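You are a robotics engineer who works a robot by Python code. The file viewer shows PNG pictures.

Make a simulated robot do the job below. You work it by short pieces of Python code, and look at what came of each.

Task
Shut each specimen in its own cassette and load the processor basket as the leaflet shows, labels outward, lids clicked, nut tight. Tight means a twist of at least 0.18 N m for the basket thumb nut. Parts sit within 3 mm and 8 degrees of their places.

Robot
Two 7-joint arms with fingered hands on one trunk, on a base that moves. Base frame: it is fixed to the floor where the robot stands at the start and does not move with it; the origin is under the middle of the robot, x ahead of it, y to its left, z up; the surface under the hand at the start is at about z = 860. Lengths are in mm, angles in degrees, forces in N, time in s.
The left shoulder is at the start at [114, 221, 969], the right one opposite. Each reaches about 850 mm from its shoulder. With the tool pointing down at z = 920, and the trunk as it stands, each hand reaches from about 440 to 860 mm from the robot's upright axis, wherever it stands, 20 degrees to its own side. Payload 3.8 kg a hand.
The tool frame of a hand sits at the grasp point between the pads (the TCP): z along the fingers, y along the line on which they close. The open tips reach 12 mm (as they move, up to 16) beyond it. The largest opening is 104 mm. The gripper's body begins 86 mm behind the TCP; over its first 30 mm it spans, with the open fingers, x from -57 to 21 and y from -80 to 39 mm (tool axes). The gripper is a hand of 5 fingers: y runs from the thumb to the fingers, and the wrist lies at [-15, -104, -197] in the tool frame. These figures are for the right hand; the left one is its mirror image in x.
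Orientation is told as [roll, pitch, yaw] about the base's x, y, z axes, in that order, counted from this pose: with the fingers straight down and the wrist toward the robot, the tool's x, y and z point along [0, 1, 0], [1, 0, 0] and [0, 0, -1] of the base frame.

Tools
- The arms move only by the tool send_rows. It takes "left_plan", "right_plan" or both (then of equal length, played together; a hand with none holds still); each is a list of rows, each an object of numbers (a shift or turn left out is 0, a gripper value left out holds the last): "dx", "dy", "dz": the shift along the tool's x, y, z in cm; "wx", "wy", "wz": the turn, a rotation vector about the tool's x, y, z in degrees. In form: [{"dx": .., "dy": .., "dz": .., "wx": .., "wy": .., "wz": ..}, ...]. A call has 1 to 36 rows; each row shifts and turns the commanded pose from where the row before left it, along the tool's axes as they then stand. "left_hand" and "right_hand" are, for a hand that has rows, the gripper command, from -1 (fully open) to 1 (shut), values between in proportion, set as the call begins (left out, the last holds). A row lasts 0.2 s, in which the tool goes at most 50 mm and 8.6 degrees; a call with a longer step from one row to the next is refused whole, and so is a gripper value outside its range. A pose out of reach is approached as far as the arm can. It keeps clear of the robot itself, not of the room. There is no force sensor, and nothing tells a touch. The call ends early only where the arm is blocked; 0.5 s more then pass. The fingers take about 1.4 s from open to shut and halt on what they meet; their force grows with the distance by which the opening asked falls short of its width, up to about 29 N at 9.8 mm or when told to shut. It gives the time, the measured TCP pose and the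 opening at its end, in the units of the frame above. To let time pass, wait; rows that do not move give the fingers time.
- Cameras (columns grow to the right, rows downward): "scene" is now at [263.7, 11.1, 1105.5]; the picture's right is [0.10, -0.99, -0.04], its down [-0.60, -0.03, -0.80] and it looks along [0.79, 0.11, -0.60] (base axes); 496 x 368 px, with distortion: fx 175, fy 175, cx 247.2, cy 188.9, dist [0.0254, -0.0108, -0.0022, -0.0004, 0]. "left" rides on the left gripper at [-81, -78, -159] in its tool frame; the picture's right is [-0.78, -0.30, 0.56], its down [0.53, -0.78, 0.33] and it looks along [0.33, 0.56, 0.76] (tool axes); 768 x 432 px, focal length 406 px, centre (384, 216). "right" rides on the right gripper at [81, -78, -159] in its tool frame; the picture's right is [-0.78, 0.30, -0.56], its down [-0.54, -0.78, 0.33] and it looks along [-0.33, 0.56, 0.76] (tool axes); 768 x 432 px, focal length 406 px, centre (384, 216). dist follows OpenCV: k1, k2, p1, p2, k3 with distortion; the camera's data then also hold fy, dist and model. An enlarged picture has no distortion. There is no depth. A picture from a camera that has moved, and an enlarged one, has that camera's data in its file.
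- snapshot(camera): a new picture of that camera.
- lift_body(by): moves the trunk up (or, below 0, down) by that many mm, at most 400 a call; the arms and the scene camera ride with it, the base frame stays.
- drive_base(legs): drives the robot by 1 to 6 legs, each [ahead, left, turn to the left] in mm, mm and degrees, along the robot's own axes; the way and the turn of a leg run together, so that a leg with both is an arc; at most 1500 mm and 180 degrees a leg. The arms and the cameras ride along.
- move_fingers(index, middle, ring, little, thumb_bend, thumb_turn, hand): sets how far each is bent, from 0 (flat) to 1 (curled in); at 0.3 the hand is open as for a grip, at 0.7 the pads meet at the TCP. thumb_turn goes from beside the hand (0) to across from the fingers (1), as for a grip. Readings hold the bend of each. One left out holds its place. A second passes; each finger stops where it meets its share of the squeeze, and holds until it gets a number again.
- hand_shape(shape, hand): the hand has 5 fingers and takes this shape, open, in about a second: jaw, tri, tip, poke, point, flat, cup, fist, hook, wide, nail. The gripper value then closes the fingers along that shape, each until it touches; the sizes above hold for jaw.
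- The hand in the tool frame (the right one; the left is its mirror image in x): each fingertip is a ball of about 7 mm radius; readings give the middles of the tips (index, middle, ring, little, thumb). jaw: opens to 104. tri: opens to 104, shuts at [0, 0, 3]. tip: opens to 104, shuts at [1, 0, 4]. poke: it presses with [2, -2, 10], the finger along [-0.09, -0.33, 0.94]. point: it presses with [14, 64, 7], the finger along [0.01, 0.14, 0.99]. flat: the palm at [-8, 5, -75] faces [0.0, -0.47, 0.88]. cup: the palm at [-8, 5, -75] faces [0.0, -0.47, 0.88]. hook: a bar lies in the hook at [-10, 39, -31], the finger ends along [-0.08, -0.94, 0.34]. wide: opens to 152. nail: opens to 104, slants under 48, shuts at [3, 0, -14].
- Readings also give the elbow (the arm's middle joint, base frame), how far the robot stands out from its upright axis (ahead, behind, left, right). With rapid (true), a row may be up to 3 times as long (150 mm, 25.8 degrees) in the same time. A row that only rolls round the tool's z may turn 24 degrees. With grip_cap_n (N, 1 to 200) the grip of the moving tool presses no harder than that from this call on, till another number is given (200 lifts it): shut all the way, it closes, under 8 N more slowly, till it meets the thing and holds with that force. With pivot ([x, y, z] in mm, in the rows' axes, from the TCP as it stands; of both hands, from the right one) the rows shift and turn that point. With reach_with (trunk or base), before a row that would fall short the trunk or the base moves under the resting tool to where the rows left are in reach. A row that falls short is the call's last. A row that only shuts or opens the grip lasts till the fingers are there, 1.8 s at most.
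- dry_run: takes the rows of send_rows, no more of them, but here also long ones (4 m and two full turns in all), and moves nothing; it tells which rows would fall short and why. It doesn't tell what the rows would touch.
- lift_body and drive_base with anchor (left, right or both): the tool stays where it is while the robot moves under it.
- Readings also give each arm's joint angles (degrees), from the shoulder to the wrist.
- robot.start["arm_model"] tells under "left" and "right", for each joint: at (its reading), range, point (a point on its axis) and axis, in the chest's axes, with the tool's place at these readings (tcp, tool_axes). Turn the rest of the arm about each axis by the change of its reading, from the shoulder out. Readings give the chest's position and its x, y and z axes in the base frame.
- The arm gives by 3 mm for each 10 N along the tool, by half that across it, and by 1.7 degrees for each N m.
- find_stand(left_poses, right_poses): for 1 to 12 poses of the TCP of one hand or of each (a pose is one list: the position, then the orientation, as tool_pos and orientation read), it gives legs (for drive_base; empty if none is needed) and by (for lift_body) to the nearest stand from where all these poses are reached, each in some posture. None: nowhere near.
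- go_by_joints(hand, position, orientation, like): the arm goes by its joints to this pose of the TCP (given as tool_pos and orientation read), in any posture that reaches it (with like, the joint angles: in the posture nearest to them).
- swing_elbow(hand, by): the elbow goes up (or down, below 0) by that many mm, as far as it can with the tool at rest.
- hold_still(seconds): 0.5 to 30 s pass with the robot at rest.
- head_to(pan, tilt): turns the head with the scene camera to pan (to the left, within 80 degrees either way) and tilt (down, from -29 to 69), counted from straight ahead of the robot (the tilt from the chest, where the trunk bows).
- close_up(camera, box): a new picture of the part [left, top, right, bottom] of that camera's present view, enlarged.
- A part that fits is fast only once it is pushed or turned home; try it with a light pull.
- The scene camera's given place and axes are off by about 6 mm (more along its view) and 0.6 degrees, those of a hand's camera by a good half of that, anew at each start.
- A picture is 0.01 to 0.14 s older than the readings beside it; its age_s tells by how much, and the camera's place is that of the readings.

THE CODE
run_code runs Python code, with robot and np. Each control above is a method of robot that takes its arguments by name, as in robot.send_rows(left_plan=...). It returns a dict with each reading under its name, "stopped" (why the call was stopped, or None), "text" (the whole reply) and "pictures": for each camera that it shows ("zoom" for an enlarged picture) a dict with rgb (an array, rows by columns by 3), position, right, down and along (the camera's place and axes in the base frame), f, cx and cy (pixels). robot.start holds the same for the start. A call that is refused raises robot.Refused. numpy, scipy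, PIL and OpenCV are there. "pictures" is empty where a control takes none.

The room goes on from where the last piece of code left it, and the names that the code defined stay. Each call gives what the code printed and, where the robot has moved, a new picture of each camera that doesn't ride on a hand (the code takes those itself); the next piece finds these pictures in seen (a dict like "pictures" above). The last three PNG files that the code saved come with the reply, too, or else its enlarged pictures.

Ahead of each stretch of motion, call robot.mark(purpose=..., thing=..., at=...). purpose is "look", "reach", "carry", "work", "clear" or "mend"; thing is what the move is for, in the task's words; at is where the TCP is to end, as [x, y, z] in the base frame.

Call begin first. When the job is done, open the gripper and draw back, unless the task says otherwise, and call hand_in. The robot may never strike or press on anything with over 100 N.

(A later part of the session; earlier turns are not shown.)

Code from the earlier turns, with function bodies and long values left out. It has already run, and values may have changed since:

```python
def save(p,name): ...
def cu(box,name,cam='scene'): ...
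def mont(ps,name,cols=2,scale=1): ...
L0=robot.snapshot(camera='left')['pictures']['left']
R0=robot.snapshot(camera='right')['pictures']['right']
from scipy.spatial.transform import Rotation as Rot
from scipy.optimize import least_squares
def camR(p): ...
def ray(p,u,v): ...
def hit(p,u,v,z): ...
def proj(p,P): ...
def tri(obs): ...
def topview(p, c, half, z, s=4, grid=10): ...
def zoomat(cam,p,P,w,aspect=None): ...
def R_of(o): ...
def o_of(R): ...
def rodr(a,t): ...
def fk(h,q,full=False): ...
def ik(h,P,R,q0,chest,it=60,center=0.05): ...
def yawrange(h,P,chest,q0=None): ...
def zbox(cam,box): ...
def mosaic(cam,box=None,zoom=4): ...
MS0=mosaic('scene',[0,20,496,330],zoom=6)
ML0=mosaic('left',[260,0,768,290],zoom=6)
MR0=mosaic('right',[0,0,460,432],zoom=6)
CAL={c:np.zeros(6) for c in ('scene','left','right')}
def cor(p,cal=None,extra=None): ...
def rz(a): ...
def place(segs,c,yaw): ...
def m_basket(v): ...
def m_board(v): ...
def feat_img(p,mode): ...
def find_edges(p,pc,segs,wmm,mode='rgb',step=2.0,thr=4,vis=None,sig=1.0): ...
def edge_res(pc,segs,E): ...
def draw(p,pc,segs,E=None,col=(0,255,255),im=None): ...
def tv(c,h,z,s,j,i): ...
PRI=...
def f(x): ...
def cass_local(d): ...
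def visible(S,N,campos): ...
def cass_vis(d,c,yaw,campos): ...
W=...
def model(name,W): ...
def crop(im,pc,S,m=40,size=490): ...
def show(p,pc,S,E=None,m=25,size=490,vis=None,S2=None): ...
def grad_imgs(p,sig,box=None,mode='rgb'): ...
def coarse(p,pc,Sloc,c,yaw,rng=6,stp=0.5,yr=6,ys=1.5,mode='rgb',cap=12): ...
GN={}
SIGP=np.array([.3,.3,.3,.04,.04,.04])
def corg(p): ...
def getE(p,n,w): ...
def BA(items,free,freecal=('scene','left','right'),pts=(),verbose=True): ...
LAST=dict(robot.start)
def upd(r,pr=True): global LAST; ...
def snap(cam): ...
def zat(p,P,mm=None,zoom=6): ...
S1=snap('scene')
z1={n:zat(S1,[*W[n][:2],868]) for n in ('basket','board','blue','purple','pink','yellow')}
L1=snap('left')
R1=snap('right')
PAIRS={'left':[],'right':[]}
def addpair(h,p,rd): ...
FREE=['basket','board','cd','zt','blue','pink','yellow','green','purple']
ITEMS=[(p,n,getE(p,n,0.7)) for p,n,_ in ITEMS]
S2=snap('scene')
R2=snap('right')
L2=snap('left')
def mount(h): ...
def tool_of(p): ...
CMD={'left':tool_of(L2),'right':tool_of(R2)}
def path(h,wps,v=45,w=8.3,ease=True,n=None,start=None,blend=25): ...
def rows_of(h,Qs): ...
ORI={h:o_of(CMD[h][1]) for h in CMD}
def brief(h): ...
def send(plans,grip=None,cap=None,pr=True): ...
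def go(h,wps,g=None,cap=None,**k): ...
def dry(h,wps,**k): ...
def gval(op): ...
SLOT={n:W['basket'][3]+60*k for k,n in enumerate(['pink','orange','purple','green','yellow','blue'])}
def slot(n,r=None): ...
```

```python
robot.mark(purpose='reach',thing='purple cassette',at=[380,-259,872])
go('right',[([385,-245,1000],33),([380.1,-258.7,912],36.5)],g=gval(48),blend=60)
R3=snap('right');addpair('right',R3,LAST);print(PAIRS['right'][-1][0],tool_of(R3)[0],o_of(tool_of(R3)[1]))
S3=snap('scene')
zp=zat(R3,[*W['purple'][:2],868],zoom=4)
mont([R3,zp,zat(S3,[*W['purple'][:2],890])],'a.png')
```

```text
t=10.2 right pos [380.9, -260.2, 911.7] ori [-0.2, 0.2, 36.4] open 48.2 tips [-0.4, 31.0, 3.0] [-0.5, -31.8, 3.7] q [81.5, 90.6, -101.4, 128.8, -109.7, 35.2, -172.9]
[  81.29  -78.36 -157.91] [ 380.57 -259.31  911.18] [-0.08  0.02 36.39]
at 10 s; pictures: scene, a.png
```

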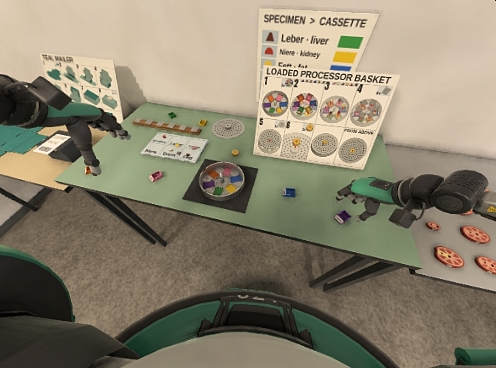

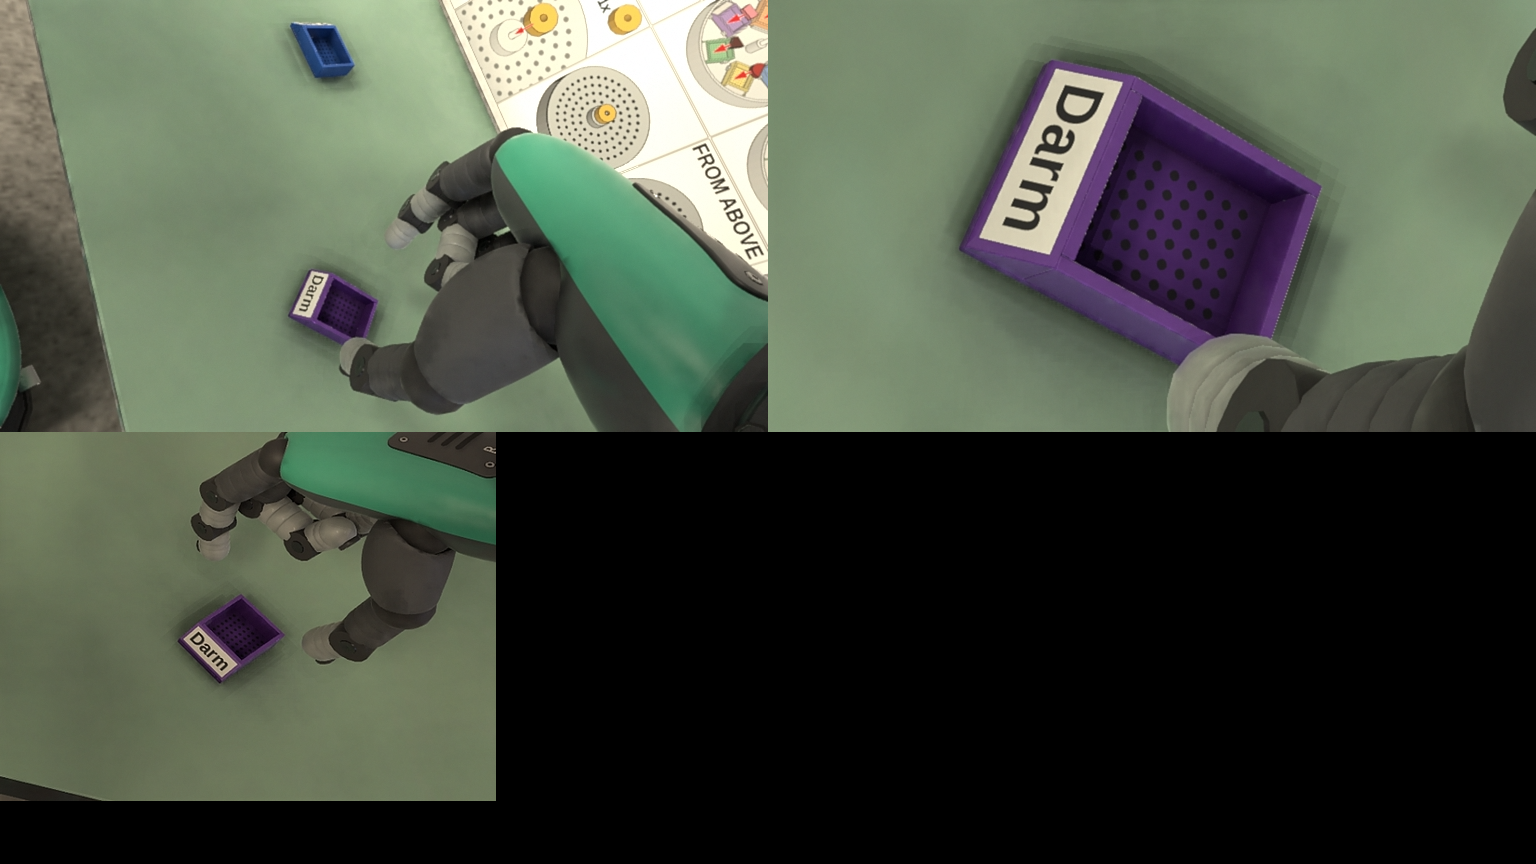

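```python
def locate(p,n,rng=4):
    """edges of cassette n in picture p, after a coarse search; does not change W"""
    pc=corg(p);c=W[n].copy();z=W['zt'][0];vis=cass_vis(W['cd'],[c[0],c[1],z],c[2],pc['position'])
    b=coarse(p,pc,cass_local(W['cd'])[0][vis],[c[0],c[1],z],c[2],rng=rng,yr=3,ys=1.5)
    W[n]=np.r_[b[1][:2],b[2]];E=getE(p,n,0.9);W[n]=c;print(n,'coarse',b[1][:2]-c[:2],b[2]-c[2]);return E
zb=zat(R3,[*W['blue'][:2],868],zoom=6)
for p,n in ((zp,'purple'),(zb,'blue')): ITEMS.append((p,n,locate(p,n)))
SIGP[:]=[.15,.15,.15,.03,.03,.03]
def refit(k=2,verbose=True,free=None):
    global ITEMS
    BA(ITEMS,free or FREE,verbose=False)
    ITEMS=ITEMS[:-k]+[(p,n,getE(p,n,0.6)) for p,n,_ in ITEMS[-k:]]
    BA(ITEMS,free or FREE,verbose=verbose)
refit();print({g:np.round(v,2) for g,v in GN.items()})
def tipsW(p,h):
    P,R=tool_of(p if p['cam']==h else snap(h));return P+np.array(LAST[h+'_fingertips'])@R.T
def ball(c,r,pc,n=24):
    v=c-pc['position'];v/=np.linalg.norm(v);a=np.cross(v,[0,0,1.]);a/=np.linalg.norm(a);b=np.cross(v,a);t=np.linspace(0,2*np.pi,n+1)
    P=c+r*(np.cos(t)[:,None]*a+np.sin(t)[:,None]*b);return np.stack([P[:-1],P[1:]],1)
T=tipsW(R3,'right');ims=[show(zp,corg(zp),model('purple',W),ITEMS[-2][2]),show(zb,corg(zb),model('blue',W),ITEMS[-1][2])]
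for s in (R3,S3):
  for i in (0,4):
    z=zat(s,T[i]);ims.append(show(z,corg(z),ball(T[i],7,corg(z)),m=60 if s is R3 else 20))
mont(ims,'a.png',cols=3)
```

```text
purple coarse [-1.5  0.5] 0.0
blue coarse [-1.5  1. ] 0.0
scene [-0.14 -0.27 -8.63 -0.19  0.    0.02] +- [0.85 1.12 0.83 0.03 0.05 0.05]
left [ 0.45 -0.96 -5.23  0.03  0.21 -0.07] +- [0.91 1.19 0.88 0.06 0.05 0.06]
right [-1.04  0.04  4.14  0.03 -0.2  -0.29] +- [0.93 0.98 0.87 0.06 0.08 0.06]
basket [484.45 132.35 871.6   -9.49  27.95  69.8   28.86] +- [0.85 0.78 1.23 0.07 0.07 0.11 0.05]
board [655.79 361.88 873.45  -8.2   64.79  79.72  59.33  73.57] +- [0.97 0.95 1.21 0.07 0.1  0.11 0.1  0.11]
cd [40.78 27.8  11.68 11.62  9.44  1.93  2.6 ] +- [0.1  0.06 0.06 0.13 0.06 0.03 0.22]
zt [863.61] +- [1.22]
blue [ 459.03 -101.17   88.4 ] +- [0.73 0.69 0.21]
pink [489.84 379.79 135.31] +- [1.02 0.97 0.21]
yellow [838.77 286.96  -3.96] +- [0.93 0.9  0.19]
green [889.22 459.41  46.53] +- [1.13 1.07 0.25]
purple [ 378.75 -259.45  126.41] +- [0.76 0.74 0.17]
[('S0', 'blue', 74, 0.03), ('S0', 'pink', 89, 0.12), ('L0', 'pink', 74, 0.04), ('S0', 'purple', 52, 0.04), ('S0', 'yellow', 80, 0.16), ('L0', 'yellow', 67, 0.05), ('R0', 'yellow', 71, 0.04), ('L0', 'green', 81, 0.03), ('S0', 'green', 80, 0.28), ('S0', 'basket', 105, 0.06), ('L0', 'basket', 105, 0.06), ('R0', 'basket', 120, 0.03), ('S0', 'board', 141, 0.05), ('L0', 'board', 122, 0.01), ('R0', 'board', 68, 0.02), ('s5.6', 'basket', 97, 0.08), ('s5.6', 'board', 141, 0.06), ('s5.6', 'blue', 72, 0.07), ('s5.6', 'purple', 48, 0.03), ('s5.6', 'pink', 58, 0.13), ('s5.6', 'yellow', 80, 0.25), ('r10.2', 'purple', 68, 0.04), ('r10.2', 'blue', 79, 0.05)]
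{'L0': array([-0.  , -0.01,  0.01,  0.  , -0.  ,  0.  ]), 'R0': array([-0.  ,  0.03,  0.  ,  0.01, -0.  , -0.  ]), 'S0': array([-0.01, -0.03,  0.05, -0.  ,  0.  , -0.  ]), 's5.6': array([-0.01,  0.03, -0.05,  0.  , -0.  ,  0.  ]), 'r10.2': array([ 0.02, -0.02, -0.01, -0.01, -0.  , -0.01])}
at 10 s; pictures: a.png
```

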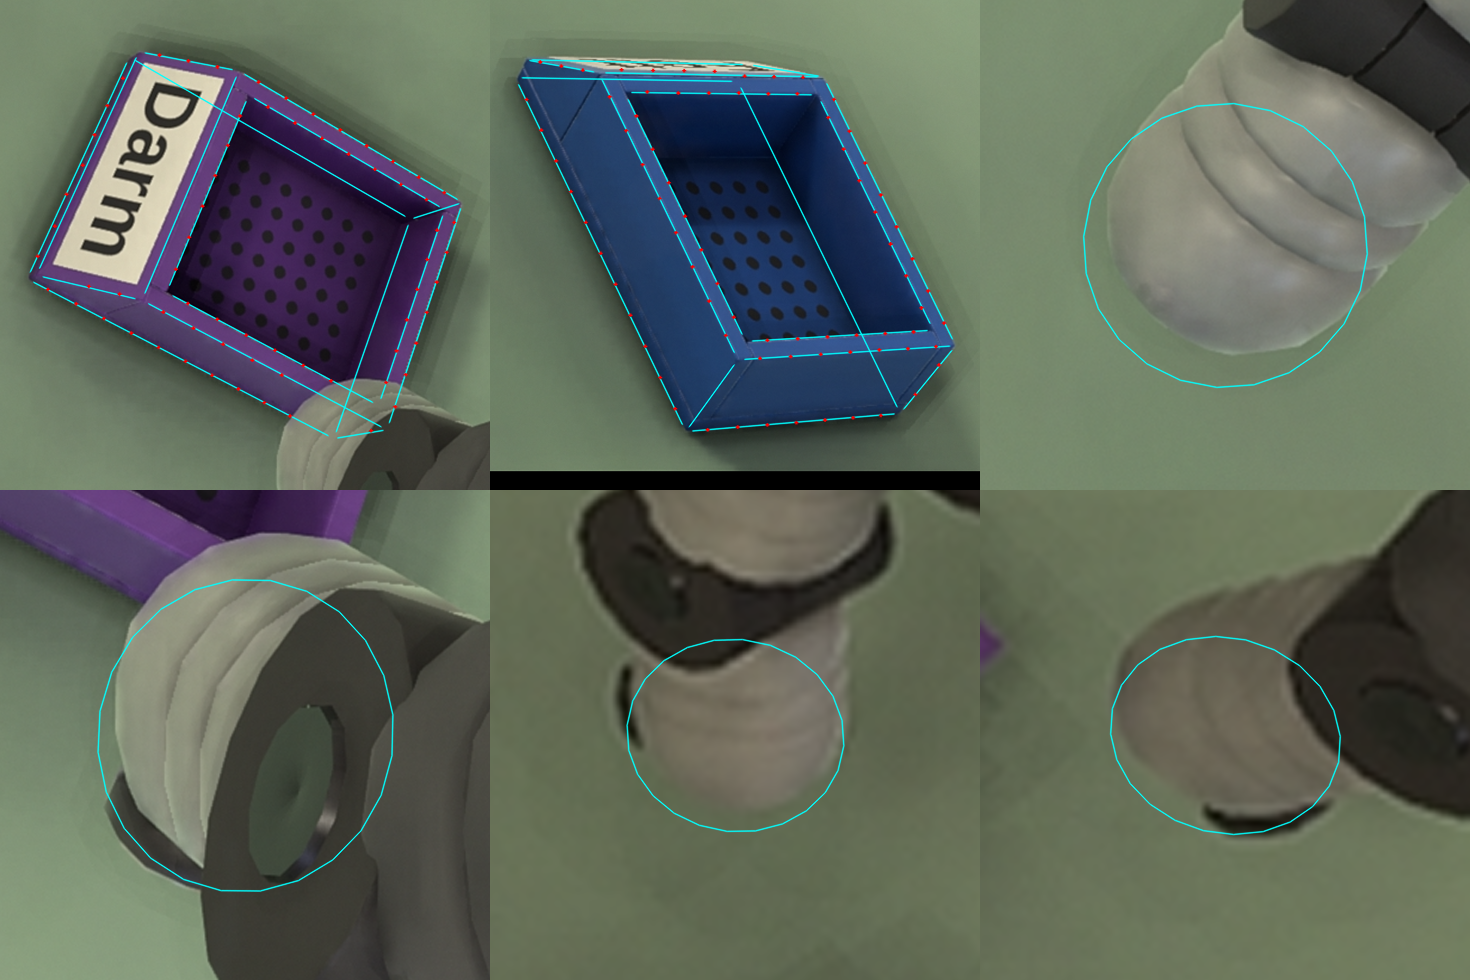

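```python
import inspect
_model=model
PRIORS=[('board',5,80.,0.03),('board',4,65.,0.05)]
def BA(items,free,freecal=('scene','left','right'),pts=(),verbose=True):
    grps=sorted({p['grp'] for p,_,_ in items}|{p['grp'] for p,_,_,_ in pts})
    x0=np.concatenate([CAL[c] for c in freecal]+[GN.get(g,np.zeros(6)) for g in grps]+[W[n] for n in free])
    def unpack(x):
        cal=dict(CAL);gn={};w=dict(W);i=0
        for c in freecal: cal[c]=x[i:i+6];i+=6
        for g in grps: gn[g]=x[i:i+6];i+=6
        for n in free: w[n]=x[i:i+len(W[n])];i+=len(W[n])
        return cal,gn,w
    def rob(r,s): return np.sign(r)*np.sqrt(np.log1p((r/s)**2))*s
    cache={}
    def f(x,parts=False):
        cal,gn,w=unpack(x);ms={};R=[];pcs={}
        for k,(p,n,E) in enumerate(items):
            if n not in ms: ms[n]=model(n,w)
            key=(cal[p['cam']].tobytes(),gn[p['grp']].tobytes(),ms[n].tobytes())
            c=cache.setdefault(k,{})
            if key not in c:
                if len(c)>60: c.clear()
                c[key]=edge_res(cor(p,cal[p['cam']],gn[p['grp']]),ms[n],E)
            R.append(c[key])
        if parts: return R
        R=[rob(r,0.2)/0.35 for r in R]
        for p,P,uv,sg in pts:
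            pc=cor(p,cal[p['cam']],gn[p['grp']]);P=P(w) if callable(P) else P
            R.append((proj(pc,P)-uv)*((P-pc['position'])@pc['along'])/pc['f']/sg)
        R+= [cal[c]/PRI[c] for c in freecal]+[gn[g]/SIGP for g in grps]+[(w[n]-W[n])/20 for n in free]+[[(w[n][i]-v)/s for n,i,v,s in PRIORS]]
        return np.concatenate(R)
    s=least_squares(f,x0,x_scale='jac',max_nfev=15)
    cal,gn,w=unpack(s.x);CAL.update(cal);GN.update(gn);W.update(w)
    if verbose:
        sd=np.sqrt(np.diag(np.linalg.inv(s.jac.T@s.jac)));cs,gs,ws=unpack(sd)
        for c in freecal: print(c,CAL[c],'+-',cs[c])
        for n in free:
            if verbose==2 or n in ('basket','board','zt','cd'): print(n,W[n],'+-',ws[n])
        print('cost',round(s.cost,1),[(p['grp'],n,len(r),round(float(np.median(np.abs(r))),2)) for (p,n,_),r in zip(items,f(s.x,True))][-5:])
        print('noise',{g:np.round(GN[g],2).tolist() for g in grps if np.abs(GN[g]/SIGP).max()>0.7})
BA(ITEMS,FREE,verbose=2)
def meas(h):
    p=snap(h);addpair(h,p,LAST);P,R=tool_of(p);return p,P,R
c=W['purple'];zt=W['zt'][0]
bias=tool_of(R3)[0]-CMD['right'][0];print('bias',bias)
tgt=np.array([c[0],c[1],zt+8.3+3.3])+0.4*np.array([np.cos(np.radians(c[2])),np.sin(np.radians(c[2])),0])-bias*0.7
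print(tgt)
go('right',[(tgt,c[2]-90)],v=18)
R4,P,R=meas('right');print(P,o_of(R))
S4=snap('scene')
mont([zat(R4,[*c[:2],868],zoom=3),zat(S4,[*c[:2],880])],'a.png')
```

```text
scene [-0.57  1.52 -8.61 -0.2   0.03  0.03] +- [0.84 0.84 0.83 0.03 0.05 0.05]
left [ 0.69  0.7  -4.63  0.05  0.25 -0.07] +- [0.9  0.97 0.85 0.06 0.05 0.06]
right [-2.17  1.08  4.79 -0.02 -0.13 -0.32] +- [0.81 0.87 0.84 0.06 0.07 0.06]
basket [483.97 133.21 869.49  -9.47  28.01  69.94  28.92] +- [0.83 0.71 0.89 0.07 0.07 0.09 0.05]
board [655.68 363.42 871.39  -8.19  64.98  79.99  59.48  73.8 ] +- [0.97 0.72 0.88 0.07 0.04 0.03 0.07 0.07]
cd [40.87 27.87 11.71 11.67  9.46  1.94  2.64] +- [0.09 0.05 0.06 0.13 0.06 0.03 0.22]
zt [861.55] +- [0.9]
blue [ 458.49 -100.89   88.41] +- [0.7  0.69 0.21]
pink [489.26 381.26 135.33] +- [0.99 0.77 0.21]
yellow [839.11 288.35  -3.94] +- [0.92 0.71 0.19]
green [889.72 461.31  46.55] +- [1.11 0.75 0.25]
purple [ 378.05 -259.55  126.44] +- [0.7  0.74 0.17]
cost 139.6 [('s5.6', 'purple', 48, 0.03), ('s5.6', 'pink', 58, 0.13), ('s5.6', 'yellow', 80, 0.24), ('r10.2', 'purple', 68, 0.05), ('r10.2', 'blue', 79, 0.05)]
noise {}
bias [ 0.47 -0.61 -0.82]
[ 377.49 -258.8   873.73]
t=11.3 right pos [378.4, -260.3, 874.4] ori [-0.1, 0.2, 36.4] open 48.2 tips [-0.4, 31.0, 3.0] [-0.5, -31.8, 3.7] q [77.4, 87.8, -103.9, 125.7, -116.1, 29.9, -169.6]
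[ 379.08 -261.03  873.43] [-0.19  0.1  36.49]
at 11 s; pictures: scene, a.png
```

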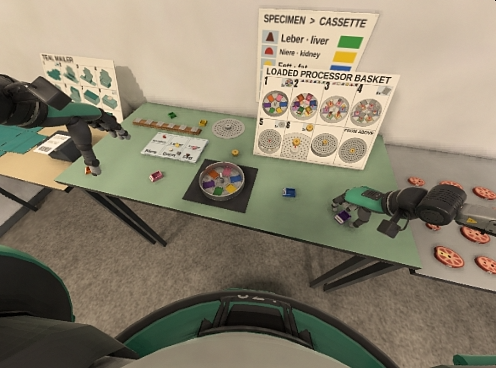

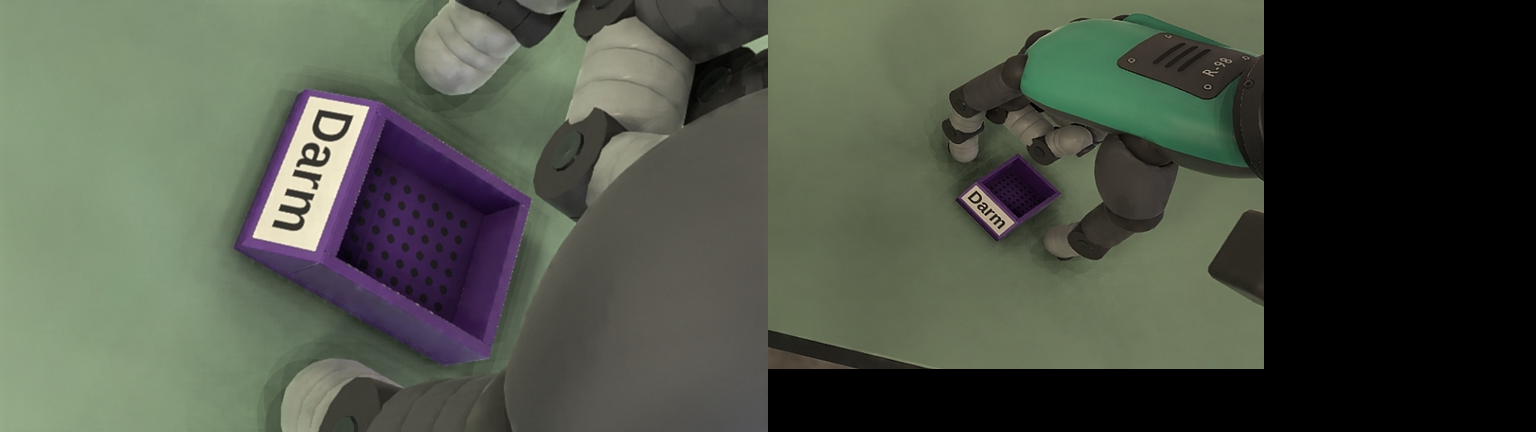

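```python
def fit6(views,Sloc,Nloc,c,R,w=(1.0,0.6),mode='rgb',visf=None,step=2.5,prior=None,thr=5):
    """free 6-dof fit of a wire model; views: pictures"""
    c=np.array(c,float);R=np.array(R)
    for wm in w:
        S=Sloc@R.T+c;Es=[]
        for p in views:
            pc=corg(p);vis=visible(S,Nloc@R.T,pc['position']) if visf is None else visf(c,R,pc['position'])
            Es.append((pc,find_edges(p,pc,S,wm,mode,step=step,thr=thr,vis=vis)))
        def f(x,raw=False):
            S=Sloc@(Rot.from_rotvec(np.radians(x[3:])).as_matrix()@R).T+c+x[:3]
            r=np.concatenate([edge_res(pc,S,E) for pc,E in Es if len(E)])
            if raw: return r
            return np.r_[np.sign(r)*np.sqrt(np.log1p((r/.12)**2))*.12/.25,x/(np.array([5,5,5,8,8,8.]) if prior is None else np.array(prior))]
        s=least_squares(f,np.zeros(6));c=c+s.x[:3];R=Rot.from_rotvec(np.radians(s.x[3:])).as_matrix()@R
    sd=np.sqrt(np.diag(np.linalg.inv(s.jac.T@s.jac)));r=f(s.x,True)
    return c,R,dict(sd=sd,n=len(r),med=float(np.median(np.abs(r))),inl=float(np.mean(np.abs(r)<.2)),Es=Es)
def cvis(c,R,campos):
    S,N=cass_local(W['cd']);vis=visible(S@R.T+c,N@R.T,campos)
    if vis[11]: vis[16]=False
    if (R.T@(campos-c))[0]>0: vis[3]=False
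    return vis
def fitcass(views,c,R,rng=3):
    S,N=cass_local(W['cd']);p=views[0];pc=corg(p)
    b=coarse(p,pc,(S@R.T)[cvis(np.array(c),R,pc['position'])],c,0,rng=rng,yr=4.5,ys=1.5)
    c,R,i=fit6(views,S,N,b[1],rz(b[2])@R,w=(1.2,.7,.5),visf=cvis)
    i['ims']=[show(p,pc,(S@R.T+c),E,vis=cvis(c,R,pc['position'])) for p,(pc,E) in zip(views,i['Es'])]
    return c,R,i
def eul(R): return Rot.from_matrix(R).as_euler('xyz',degrees=True)
z4=zat(R4,[*c[:2],868],zoom=3.5)
cc,RR,i=fitcass([z4],[c[0],c[1],zt],rz(c[2]));print(cc,eul(RR),i['sd'],i['med'],i['inl'],'W',c,zt)
print('in tool',R.T@(cc-P),PAIRS['right'][-1][0])
```

```text
[ 379.14 -260.94  861.57] [ -0.03   0.   126.46] [0.25 0.08 0.32 0.39 0.4  0.22] 0.030867033848821578 1.0 W [ 378.05 -259.55  126.44] 861.5533383939188
in tool [ 0.08  0.13 11.86] [  79.77  -78.45 -157.27]
at 11 s; pictures: 175_zoom.png
```

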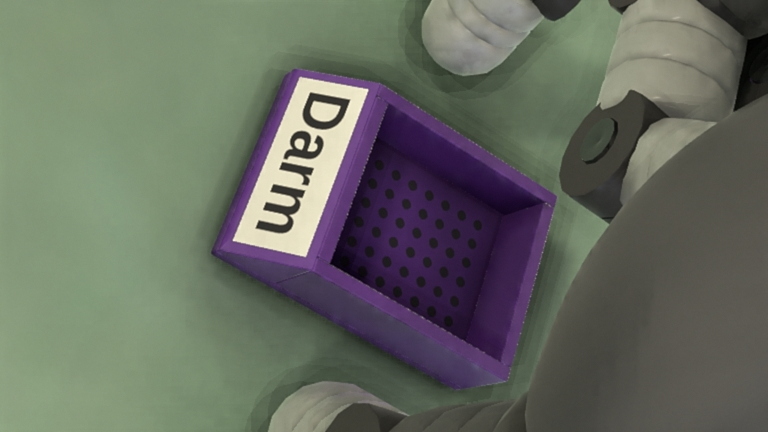

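```python
def grip(h,g,cap=None,rows=1):
    q=np.r_[CMD[h][0],ORI[h]];return send({h:[q]*rows},{h:g},cap)
grip('right',1,cap=12)
R5,P,R=meas('right');z5=zat(R5,P,zoom=3.5)
cc,RR,i=fitcass([z5],P+R@[0,0,11.9],R@np.diag([1,-1,-1.]));print(R.T@(cc-P),eul(R.T@RR@np.diag([1,-1,-1.])),i['sd'],i['med'],i['inl'])
mont([z5]+i['ims'],'a.png')
```

```text
t=13.2 right pos [378.6, -260.5, 874.7] ori [-0.2, 0.2, 36.4] open 22.5 tips [0.5, 16.6, 4.0] [0.5, -20.0, 3.0] q [77.4, 87.8, -103.8, 125.7, -116.1, 29.9, -169.6]
[ 0.25 -0.78 11.97] [ 0.13  0.41 -1.08] [0.34 0.09 0.43 0.47 0.5  0.25] 0.024409804914556063 0.9459459459459459
at 13 s; pictures: scene, a.png
```

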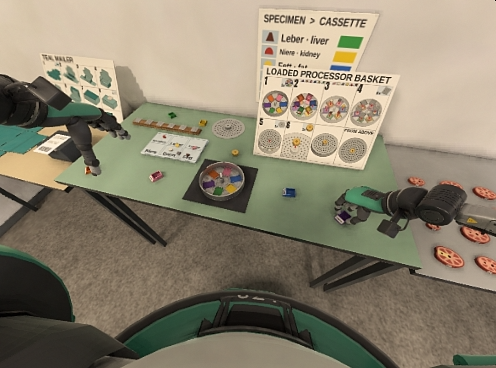

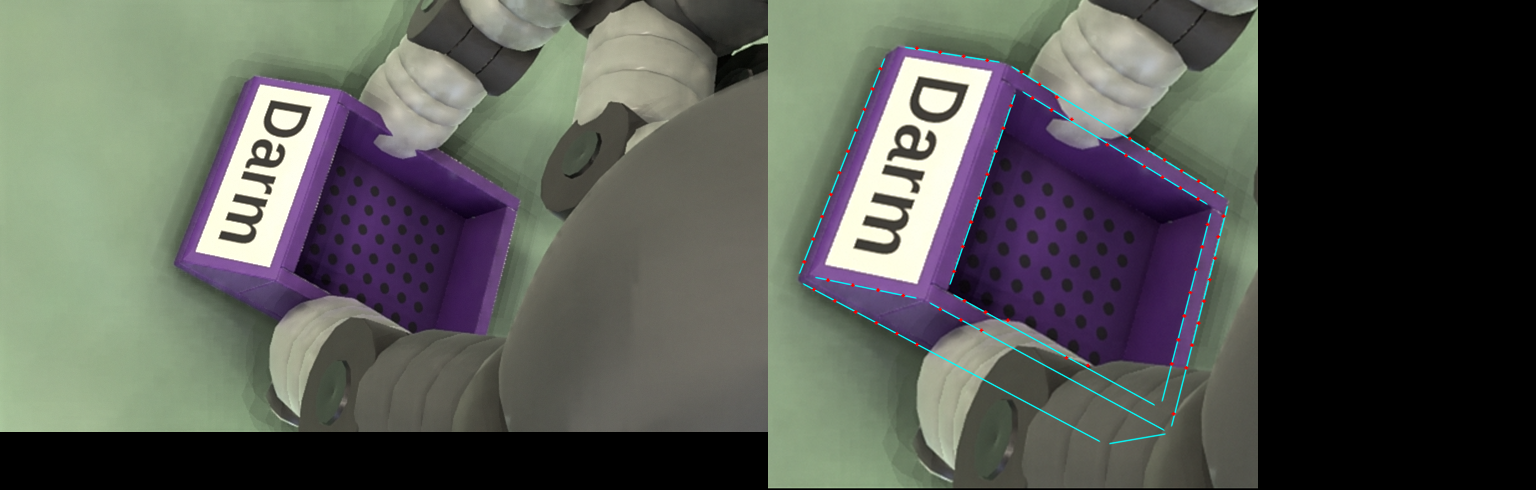

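```python
SIGP[:]=[.6,.6,.6,.08,.08,.08]
ITEMS.append((z4,'purple',locate(z4,'purple')))
refit(1)
def circ(c,r,n=32,a0=0):
    t=np.radians(a0)+np.linspace(0,2*np.pi,n+1);P=np.array(c,float)+r*np.stack([np.cos(t),np.sin(t),0*t],1);return np.stack([P[:-1],P[1:]],1)
b=W['basket'];ims=[]
for p in (MS0,ML0,MR0):
    pc=corg(p)
    S=np.concatenate([circ([b[0],b[1],b[2]+24],79),circ([b[0],b[1],b[2]+24],76)])
    ims.append(show(p,pc,S,size=740,m=5))
ims2=[]
for p in (MS0,ML0,MR0):
    pc=corg(p)
    S=np.concatenate([circ([b[0],b[1],b[2]+48],2.5,12),circ([b[0],b[1],b[2]+22],6,12),circ([b[0],b[1],b[2]],6,12)])
    ims2.append(show(p,pc,S,size=490,m=25))
mont(ims[:2],'a.png');mont(ims2,'b.png',cols=3)
```

```text
purple coarse [ 1.  -1.5] 0.0
scene [-0.15  0.62 -8.41 -0.21  0.04  0.06] +- [1.34 1.3  1.6  0.06 0.09 0.09]
left [ 0.38 -0.1  -4.58  0.05  0.24 -0.02] +- [1.37 1.26 1.68 0.1  0.09 0.1 ]
right [-1.86  0.23  4.51  0.   -0.2  -0.25] +- [1.25 1.19 1.56 0.09 0.1  0.1 ]
basket [484.92 132.99 869.96  -9.44  28.03  69.99  28.94] +- [1.21 1.08 1.59 0.1  0.07 0.1  0.05]
board [656.58 363.37 871.85  -8.15  65.    79.99  59.53  73.81] +- [1.41 1.09 1.6  0.11 0.04 0.03 0.08 0.07]
cd [40.89 27.89 11.71 11.67  9.48  1.94  2.61] +- [0.09 0.05 0.06 0.13 0.06 0.03 0.21]
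zt [861.99] +- [1.6]
cost 138.8 [('s5.6', 'pink', 58, 0.14), ('s5.6', 'yellow', 80, 0.23), ('r10.2', 'purple', 68, 0.05), ('r10.2', 'blue', 79, 0.04), ('r11.3', 'purple', 72, 0.03)]
noise {'r10.2': [0.41, -0.56, -0.21, -0.06, -0.02, -0.04], 'r11.3': [-0.36, 0.44, -0.28, 0.02, 0.03, 0.01]}
at 13 s; pictures: a.png, b.png
```

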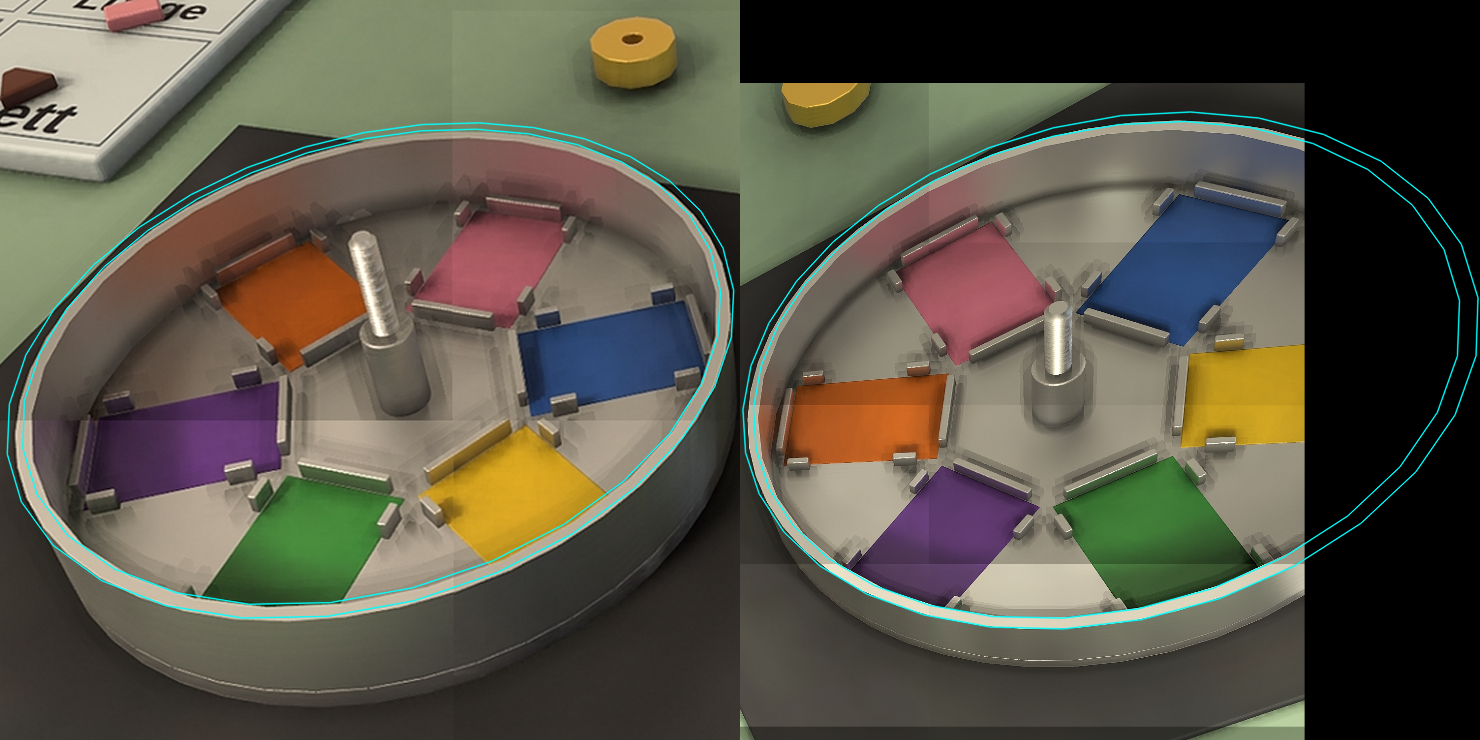

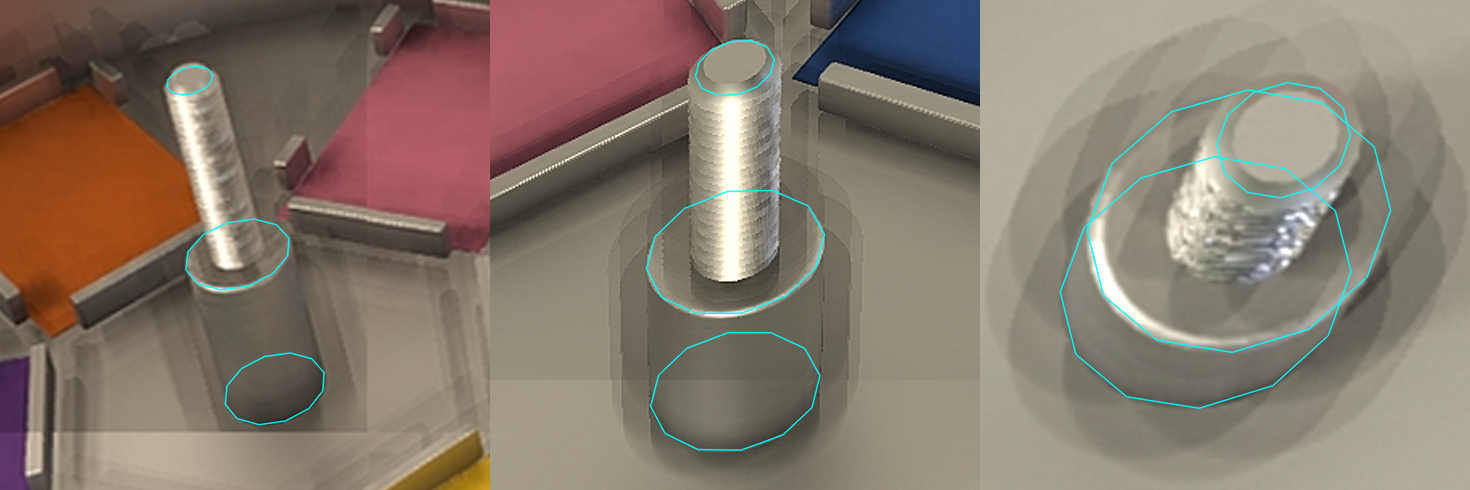

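```python
RES={'left':[],'right':[np.array(x) for x in [(0.8,-1.5,-0.3),(0.47,-0.61,-0.82),(0.9,-1.5,0.7),(1.6,-2.2,-0.3)]]}
MOUNT={h:mount(h) for h in ('left','right')};mount=lambda h:MOUNT[h]
def rebase(h,n=10):
    if not RES[h]: return
    b=np.mean(RES[h][-n:],0);CMD[h]=(CMD[h][0]+b,CMD[h][1]);RES[h]=[r-b for r in RES[h]];print('rebased',h,b)
def setpose(p,P,R):
    t,C=MOUNT[p['cam']];Rc=C@R.T;p.update(position=P+R@t,right=Rc[0],down=Rc[1],along=Rc[2]);return p
def snap(cam):
    p=robot.snapshot(camera=cam)['pictures'][cam];p['cam']=cam;p['grp']=cam[0]+str(LAST['clock'])
    if cam!='scene':
        P,R=tool_of(p);p['raw']=(P,R)
        if not hasattr(snap,'seen'): snap.seen=set()
        if p['grp'] not in snap.seen:
            snap.seen.add(p['grp']);RES[cam]+=[P-CMD[cam][0],np.array(LAST[cam+'_tool_pos'])-CMD[cam][0]]
        setpose(p,*CMD[cam])
    return p
def zat(p,P,mm=None,zoom=6):
    cam=p['cam'];pc=cor(p);uv=proj(pc,P);H,Wd=np.asarray(p['rgb']).shape[:2]
    if mm is not None:
        a=np.asarray(P,float)+np.array([[1,0,0],[0,1,0],[-1,0,0],[0,-1,0],[.7,.7,0],[-.7,.7,0],[.7,-.7,0],[-.7,-.7,0]])*mm/2
        u=proj(pc,a);u=np.clip(u,0,[Wd,H]);e=u.max(0)-u.min(0)+1;uv=(u.max(0)+u.min(0))/2;zoom=min(6,max(1.2,min(Wd/e[0],H/e[1])))
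    w,h=Wd/zoom,H/zoom
    l=min(max(uv[0]-w/2,0),Wd-w);t=min(max(uv[1]-h/2,0),H-h)
    z=zbox(cam,[round(l),round(t),round(l+w),round(t+h)]);z['cam']=cam;z['grp']=p['grp']
    for k in ('position','right','down','along'): z[k]=p[k]
    return z
def meas(h):
    p=snap(h);return p,CMD[h][0].copy(),CMD[h][1].copy()
b0=np.mean(RES['right'],0)
for p in (zp,zb): setpose(p,np.array([380.1,-258.7,912])+b0,R_of([0,0,36.5]))
setpose(z4,CMD['right'][0]+b0,CMD['right'][1]);GN.pop('r10.2');GN.pop('r11.3')
rebase('right');SIGP[:]=[.5,.5,.5,.09,.09,.09]
BA(ITEMS,FREE)
s,th=slot('purple');P0=CMD['right'][0]
robot.mark(purpose='carry',thing='purple cassette',at=[round(s[0]),round(s[1]),882])
go('right',[(P0+[0,0,85],ORI['right'][2]),([s[0],s[1],958],th-90),([s[0],s[1],s[2]+12+14],th-90)],blend=40)
R6,P,R=meas('right');print(RES['right'][-2:])
mont([R6,zat(R6,P,zoom=2.2),zat(snap('scene'),s)],'a.png')
```

```text
rebased right [ 0.94 -1.45 -0.18]
scene [ 0.1   0.6  -8.31 -0.2   0.04  0.07] +- [1.29 1.23 1.49 0.07 0.09 0.09]
left [ 0.62 -0.25 -4.53  0.05  0.23 -0.02] +- [1.33 1.2  1.57 0.1  0.09 0.11]
right [-1.77  0.47  5.06  0.02 -0.17 -0.27] +- [1.19 1.16 1.46 0.09 0.11 0.1 ]
basket [485.02 132.76 869.84  -9.43  28.02  69.97  28.93] +- [1.15 1.03 1.5  0.1  0.07 0.1  0.05]
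board [656.64 363.14 871.73  -8.14  65.    79.99  59.53  73.8 ] +- [1.35 1.03 1.5  0.1  0.04 0.03 0.08 0.07]
cd [40.89 27.89 11.72 11.68  9.47  1.94  2.63] +- [0.09 0.05 0.06 0.13 0.06 0.03 0.22]
zt [861.88] +- [1.51]
cost 140.0 [('s5.6', 'pink', 58, 0.13), ('s5.6', 'yellow', 80, 0.23), ('r10.2', 'purple', 68, 0.05), ('r10.2', 'blue', 79, 0.05), ('r11.3', 'purple', 72, 0.03)]
noise {'R0': [-0.02, 0.09, 0.43, 0.02, -0.08, 0.03], 'r10.2': [0.04, 0.16, -0.57, -0.02, 0.03, -0.07]}
t=17.1 right pos [468.4, 176.3, 893.5] ori [-0.3, 0.3, 20.5] open 0.0 tips [1.9, 4.0, 4.3] [-0.1, -6.1, 3.6] q [70.2, 0.2, -88.4, 80.9, -146.8, 71.3, -113.4]
[array([-0.01, -3.81, -3.38]), array([ 0.6 , -2.33, -2.34])]
at 17 s; pictures: scene, a.png
```

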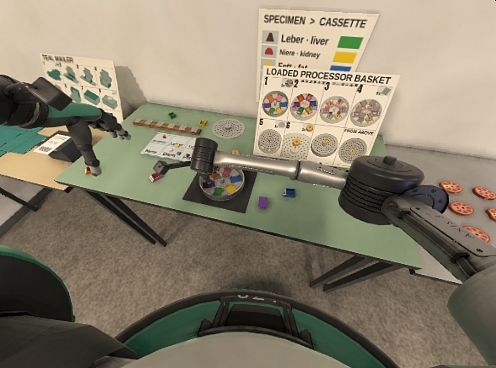

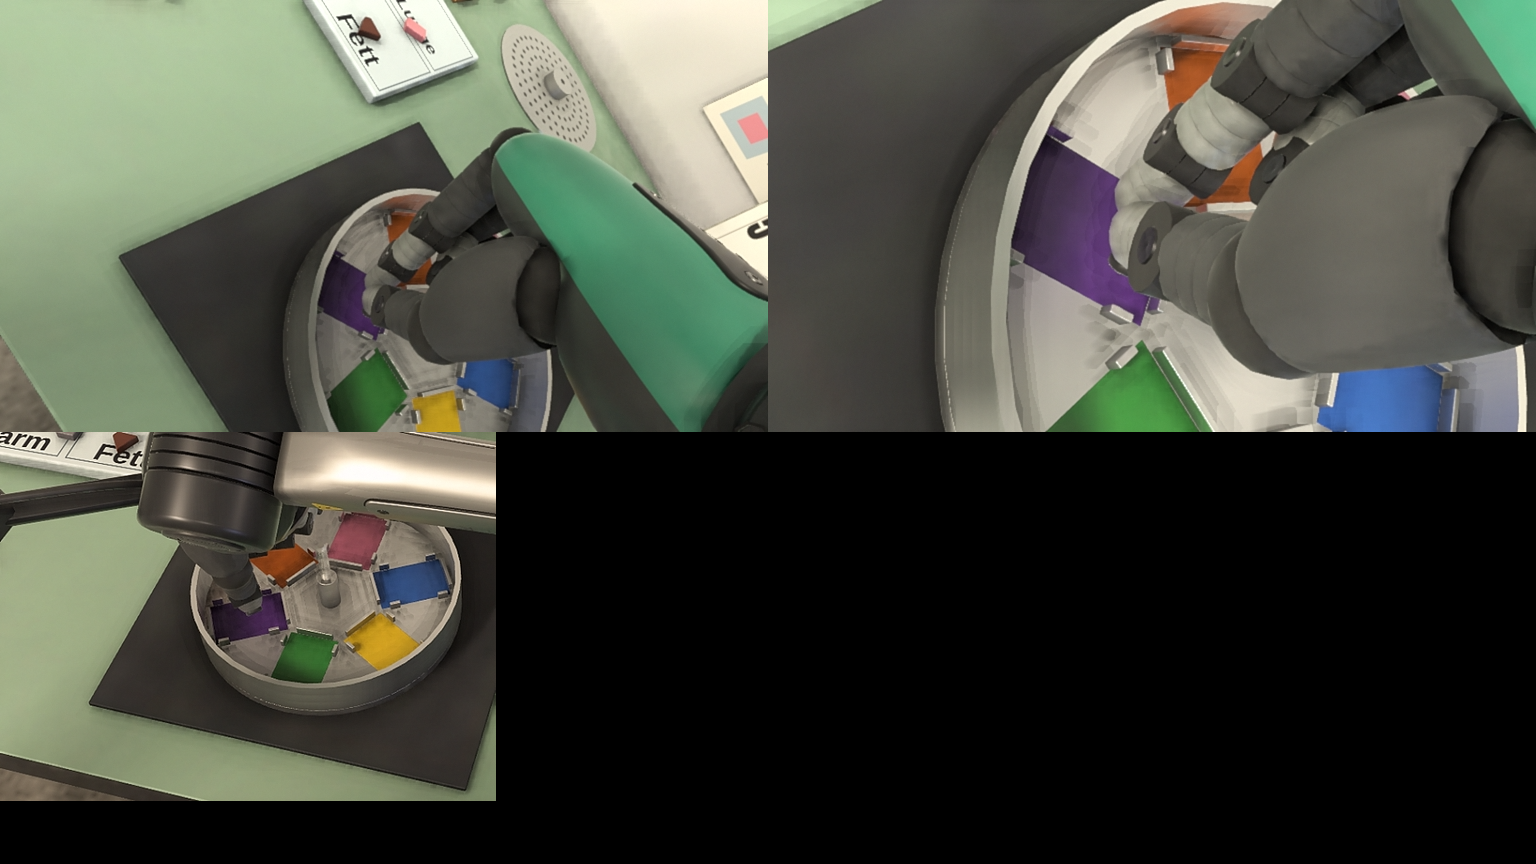

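```python
S6=snap('scene');pp=hit(cor(S6),263,202,868);print(pp)
zq=zat(S6,pp);mont([zq['rgb'][90:280,130:380]],'a.png',cols=1,scale=4)
L6=snap('left');save(L6,'b.png')
```

```text
[413.43 -14.7  868.  ]
at 17 s; pictures: a.png, b.png
```

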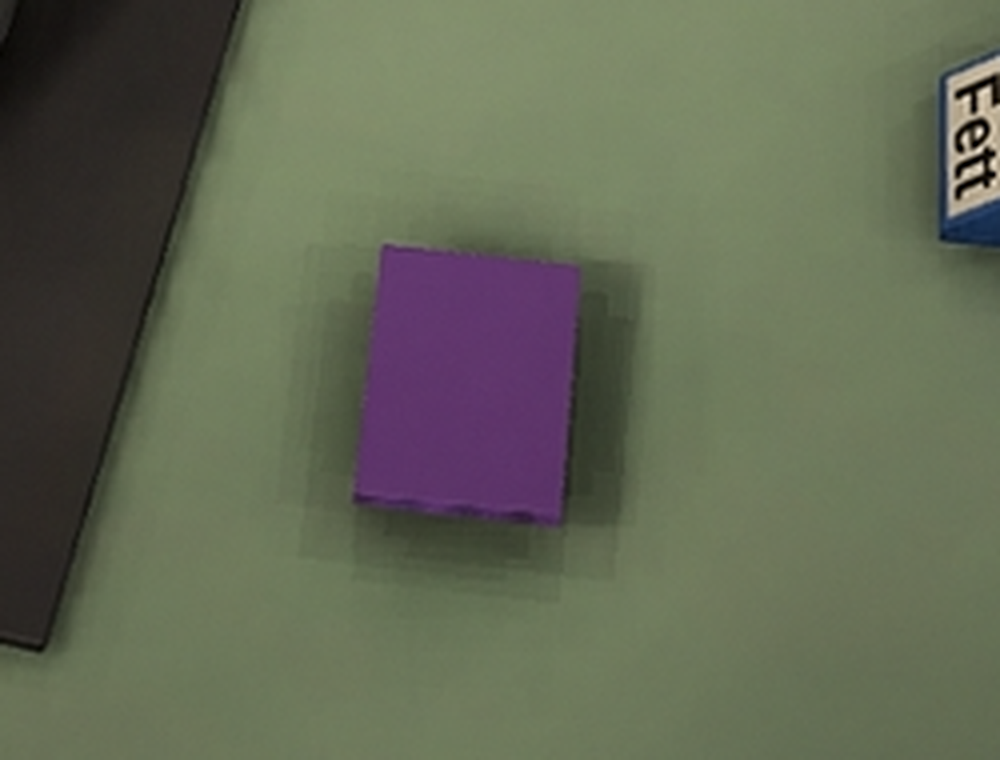

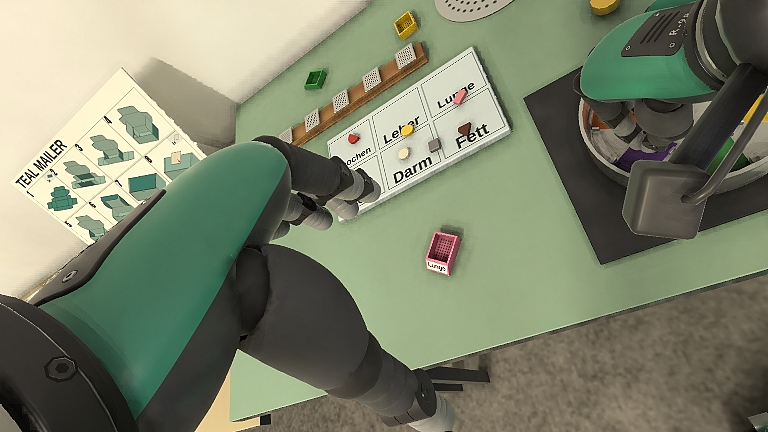

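```python
def fitbasket(views,w=(2.5,1.2,.6),c0=None,level=True):
    b=W['basket'];S=m_basket(np.r_[0,0,0,0,b[4:]]);N=np.tile([[0,0,1.],[0,0,1.]],(len(S),1,1))
    c,R,i=fit6(views,S,N,b[:3] if c0 is None else c0,rz(b[3]),w=w,mode='chroma',step=1.5,prior=[8,8,8,.15,.15,3] if level else None)
    i['ims']=[show(p,pc,S@R.T+c,E) for p,(pc,E) in zip(views,i['Es'])];return c,R,i
zr=[zat(R6,slot(n)[0],zoom=4) for n in ('purple','green','blue')]
c,Rb,i=fitbasket(zr,w=(4,2,1,.6));print(c-W['basket'][:3],eul(Rb),i['sd'],i['med'],i['inl'],i['n'])
zd=zat(R6,[600,290,872],zoom=4)
print('raw cam pose',R6['raw'][0]-CMD['right'][0],o_of(R6['raw'][1]))
mont(i['ims'],'a.png',cols=3)
ims=[]
P,R=CMD['right'];P=P-(c-W['basket'][:3]);T=P+np.array(LAST['right_fingertips'])@R.T
zs=zat(S6,T[4]);ims.append(show(zs,corg(zs),np.concatenate([ball(T[k],7,corg(zs)) for k in (0,4)]),m=30))
T=CMD['right'][0]+np.array(LAST['right_fingertips'])@R.T
z=zat(R6,T[0]);ims.append(show(z,corg(z),np.concatenate([ball(T[k],7,corg(z)) for k in (0,4)]),m=60))
tp=np.array([[0.5,16.6,4.0],[0.5,-20.0,3.0]]);P5,R5_=tool_of(z5);T=P5+tp@R5_.T
for k in (0,1): ims.append(show(z5,cor(z5),ball(T[k],7,cor(z5)),m=50))
mont(ims,'b.png',cols=2,scale=1.4)
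```

```text
[-0.01  3.03  2.26] [ 0.32  0.11 -9.29] [0.23 0.22 0.37 0.11 0.11 0.07] 0.01712657800028522 1.0 88
raw cam pose [-0.01 -3.81 -3.38] [-0.51  0.27 20.43]
at 17 s; pictures: a.png, b.png
```

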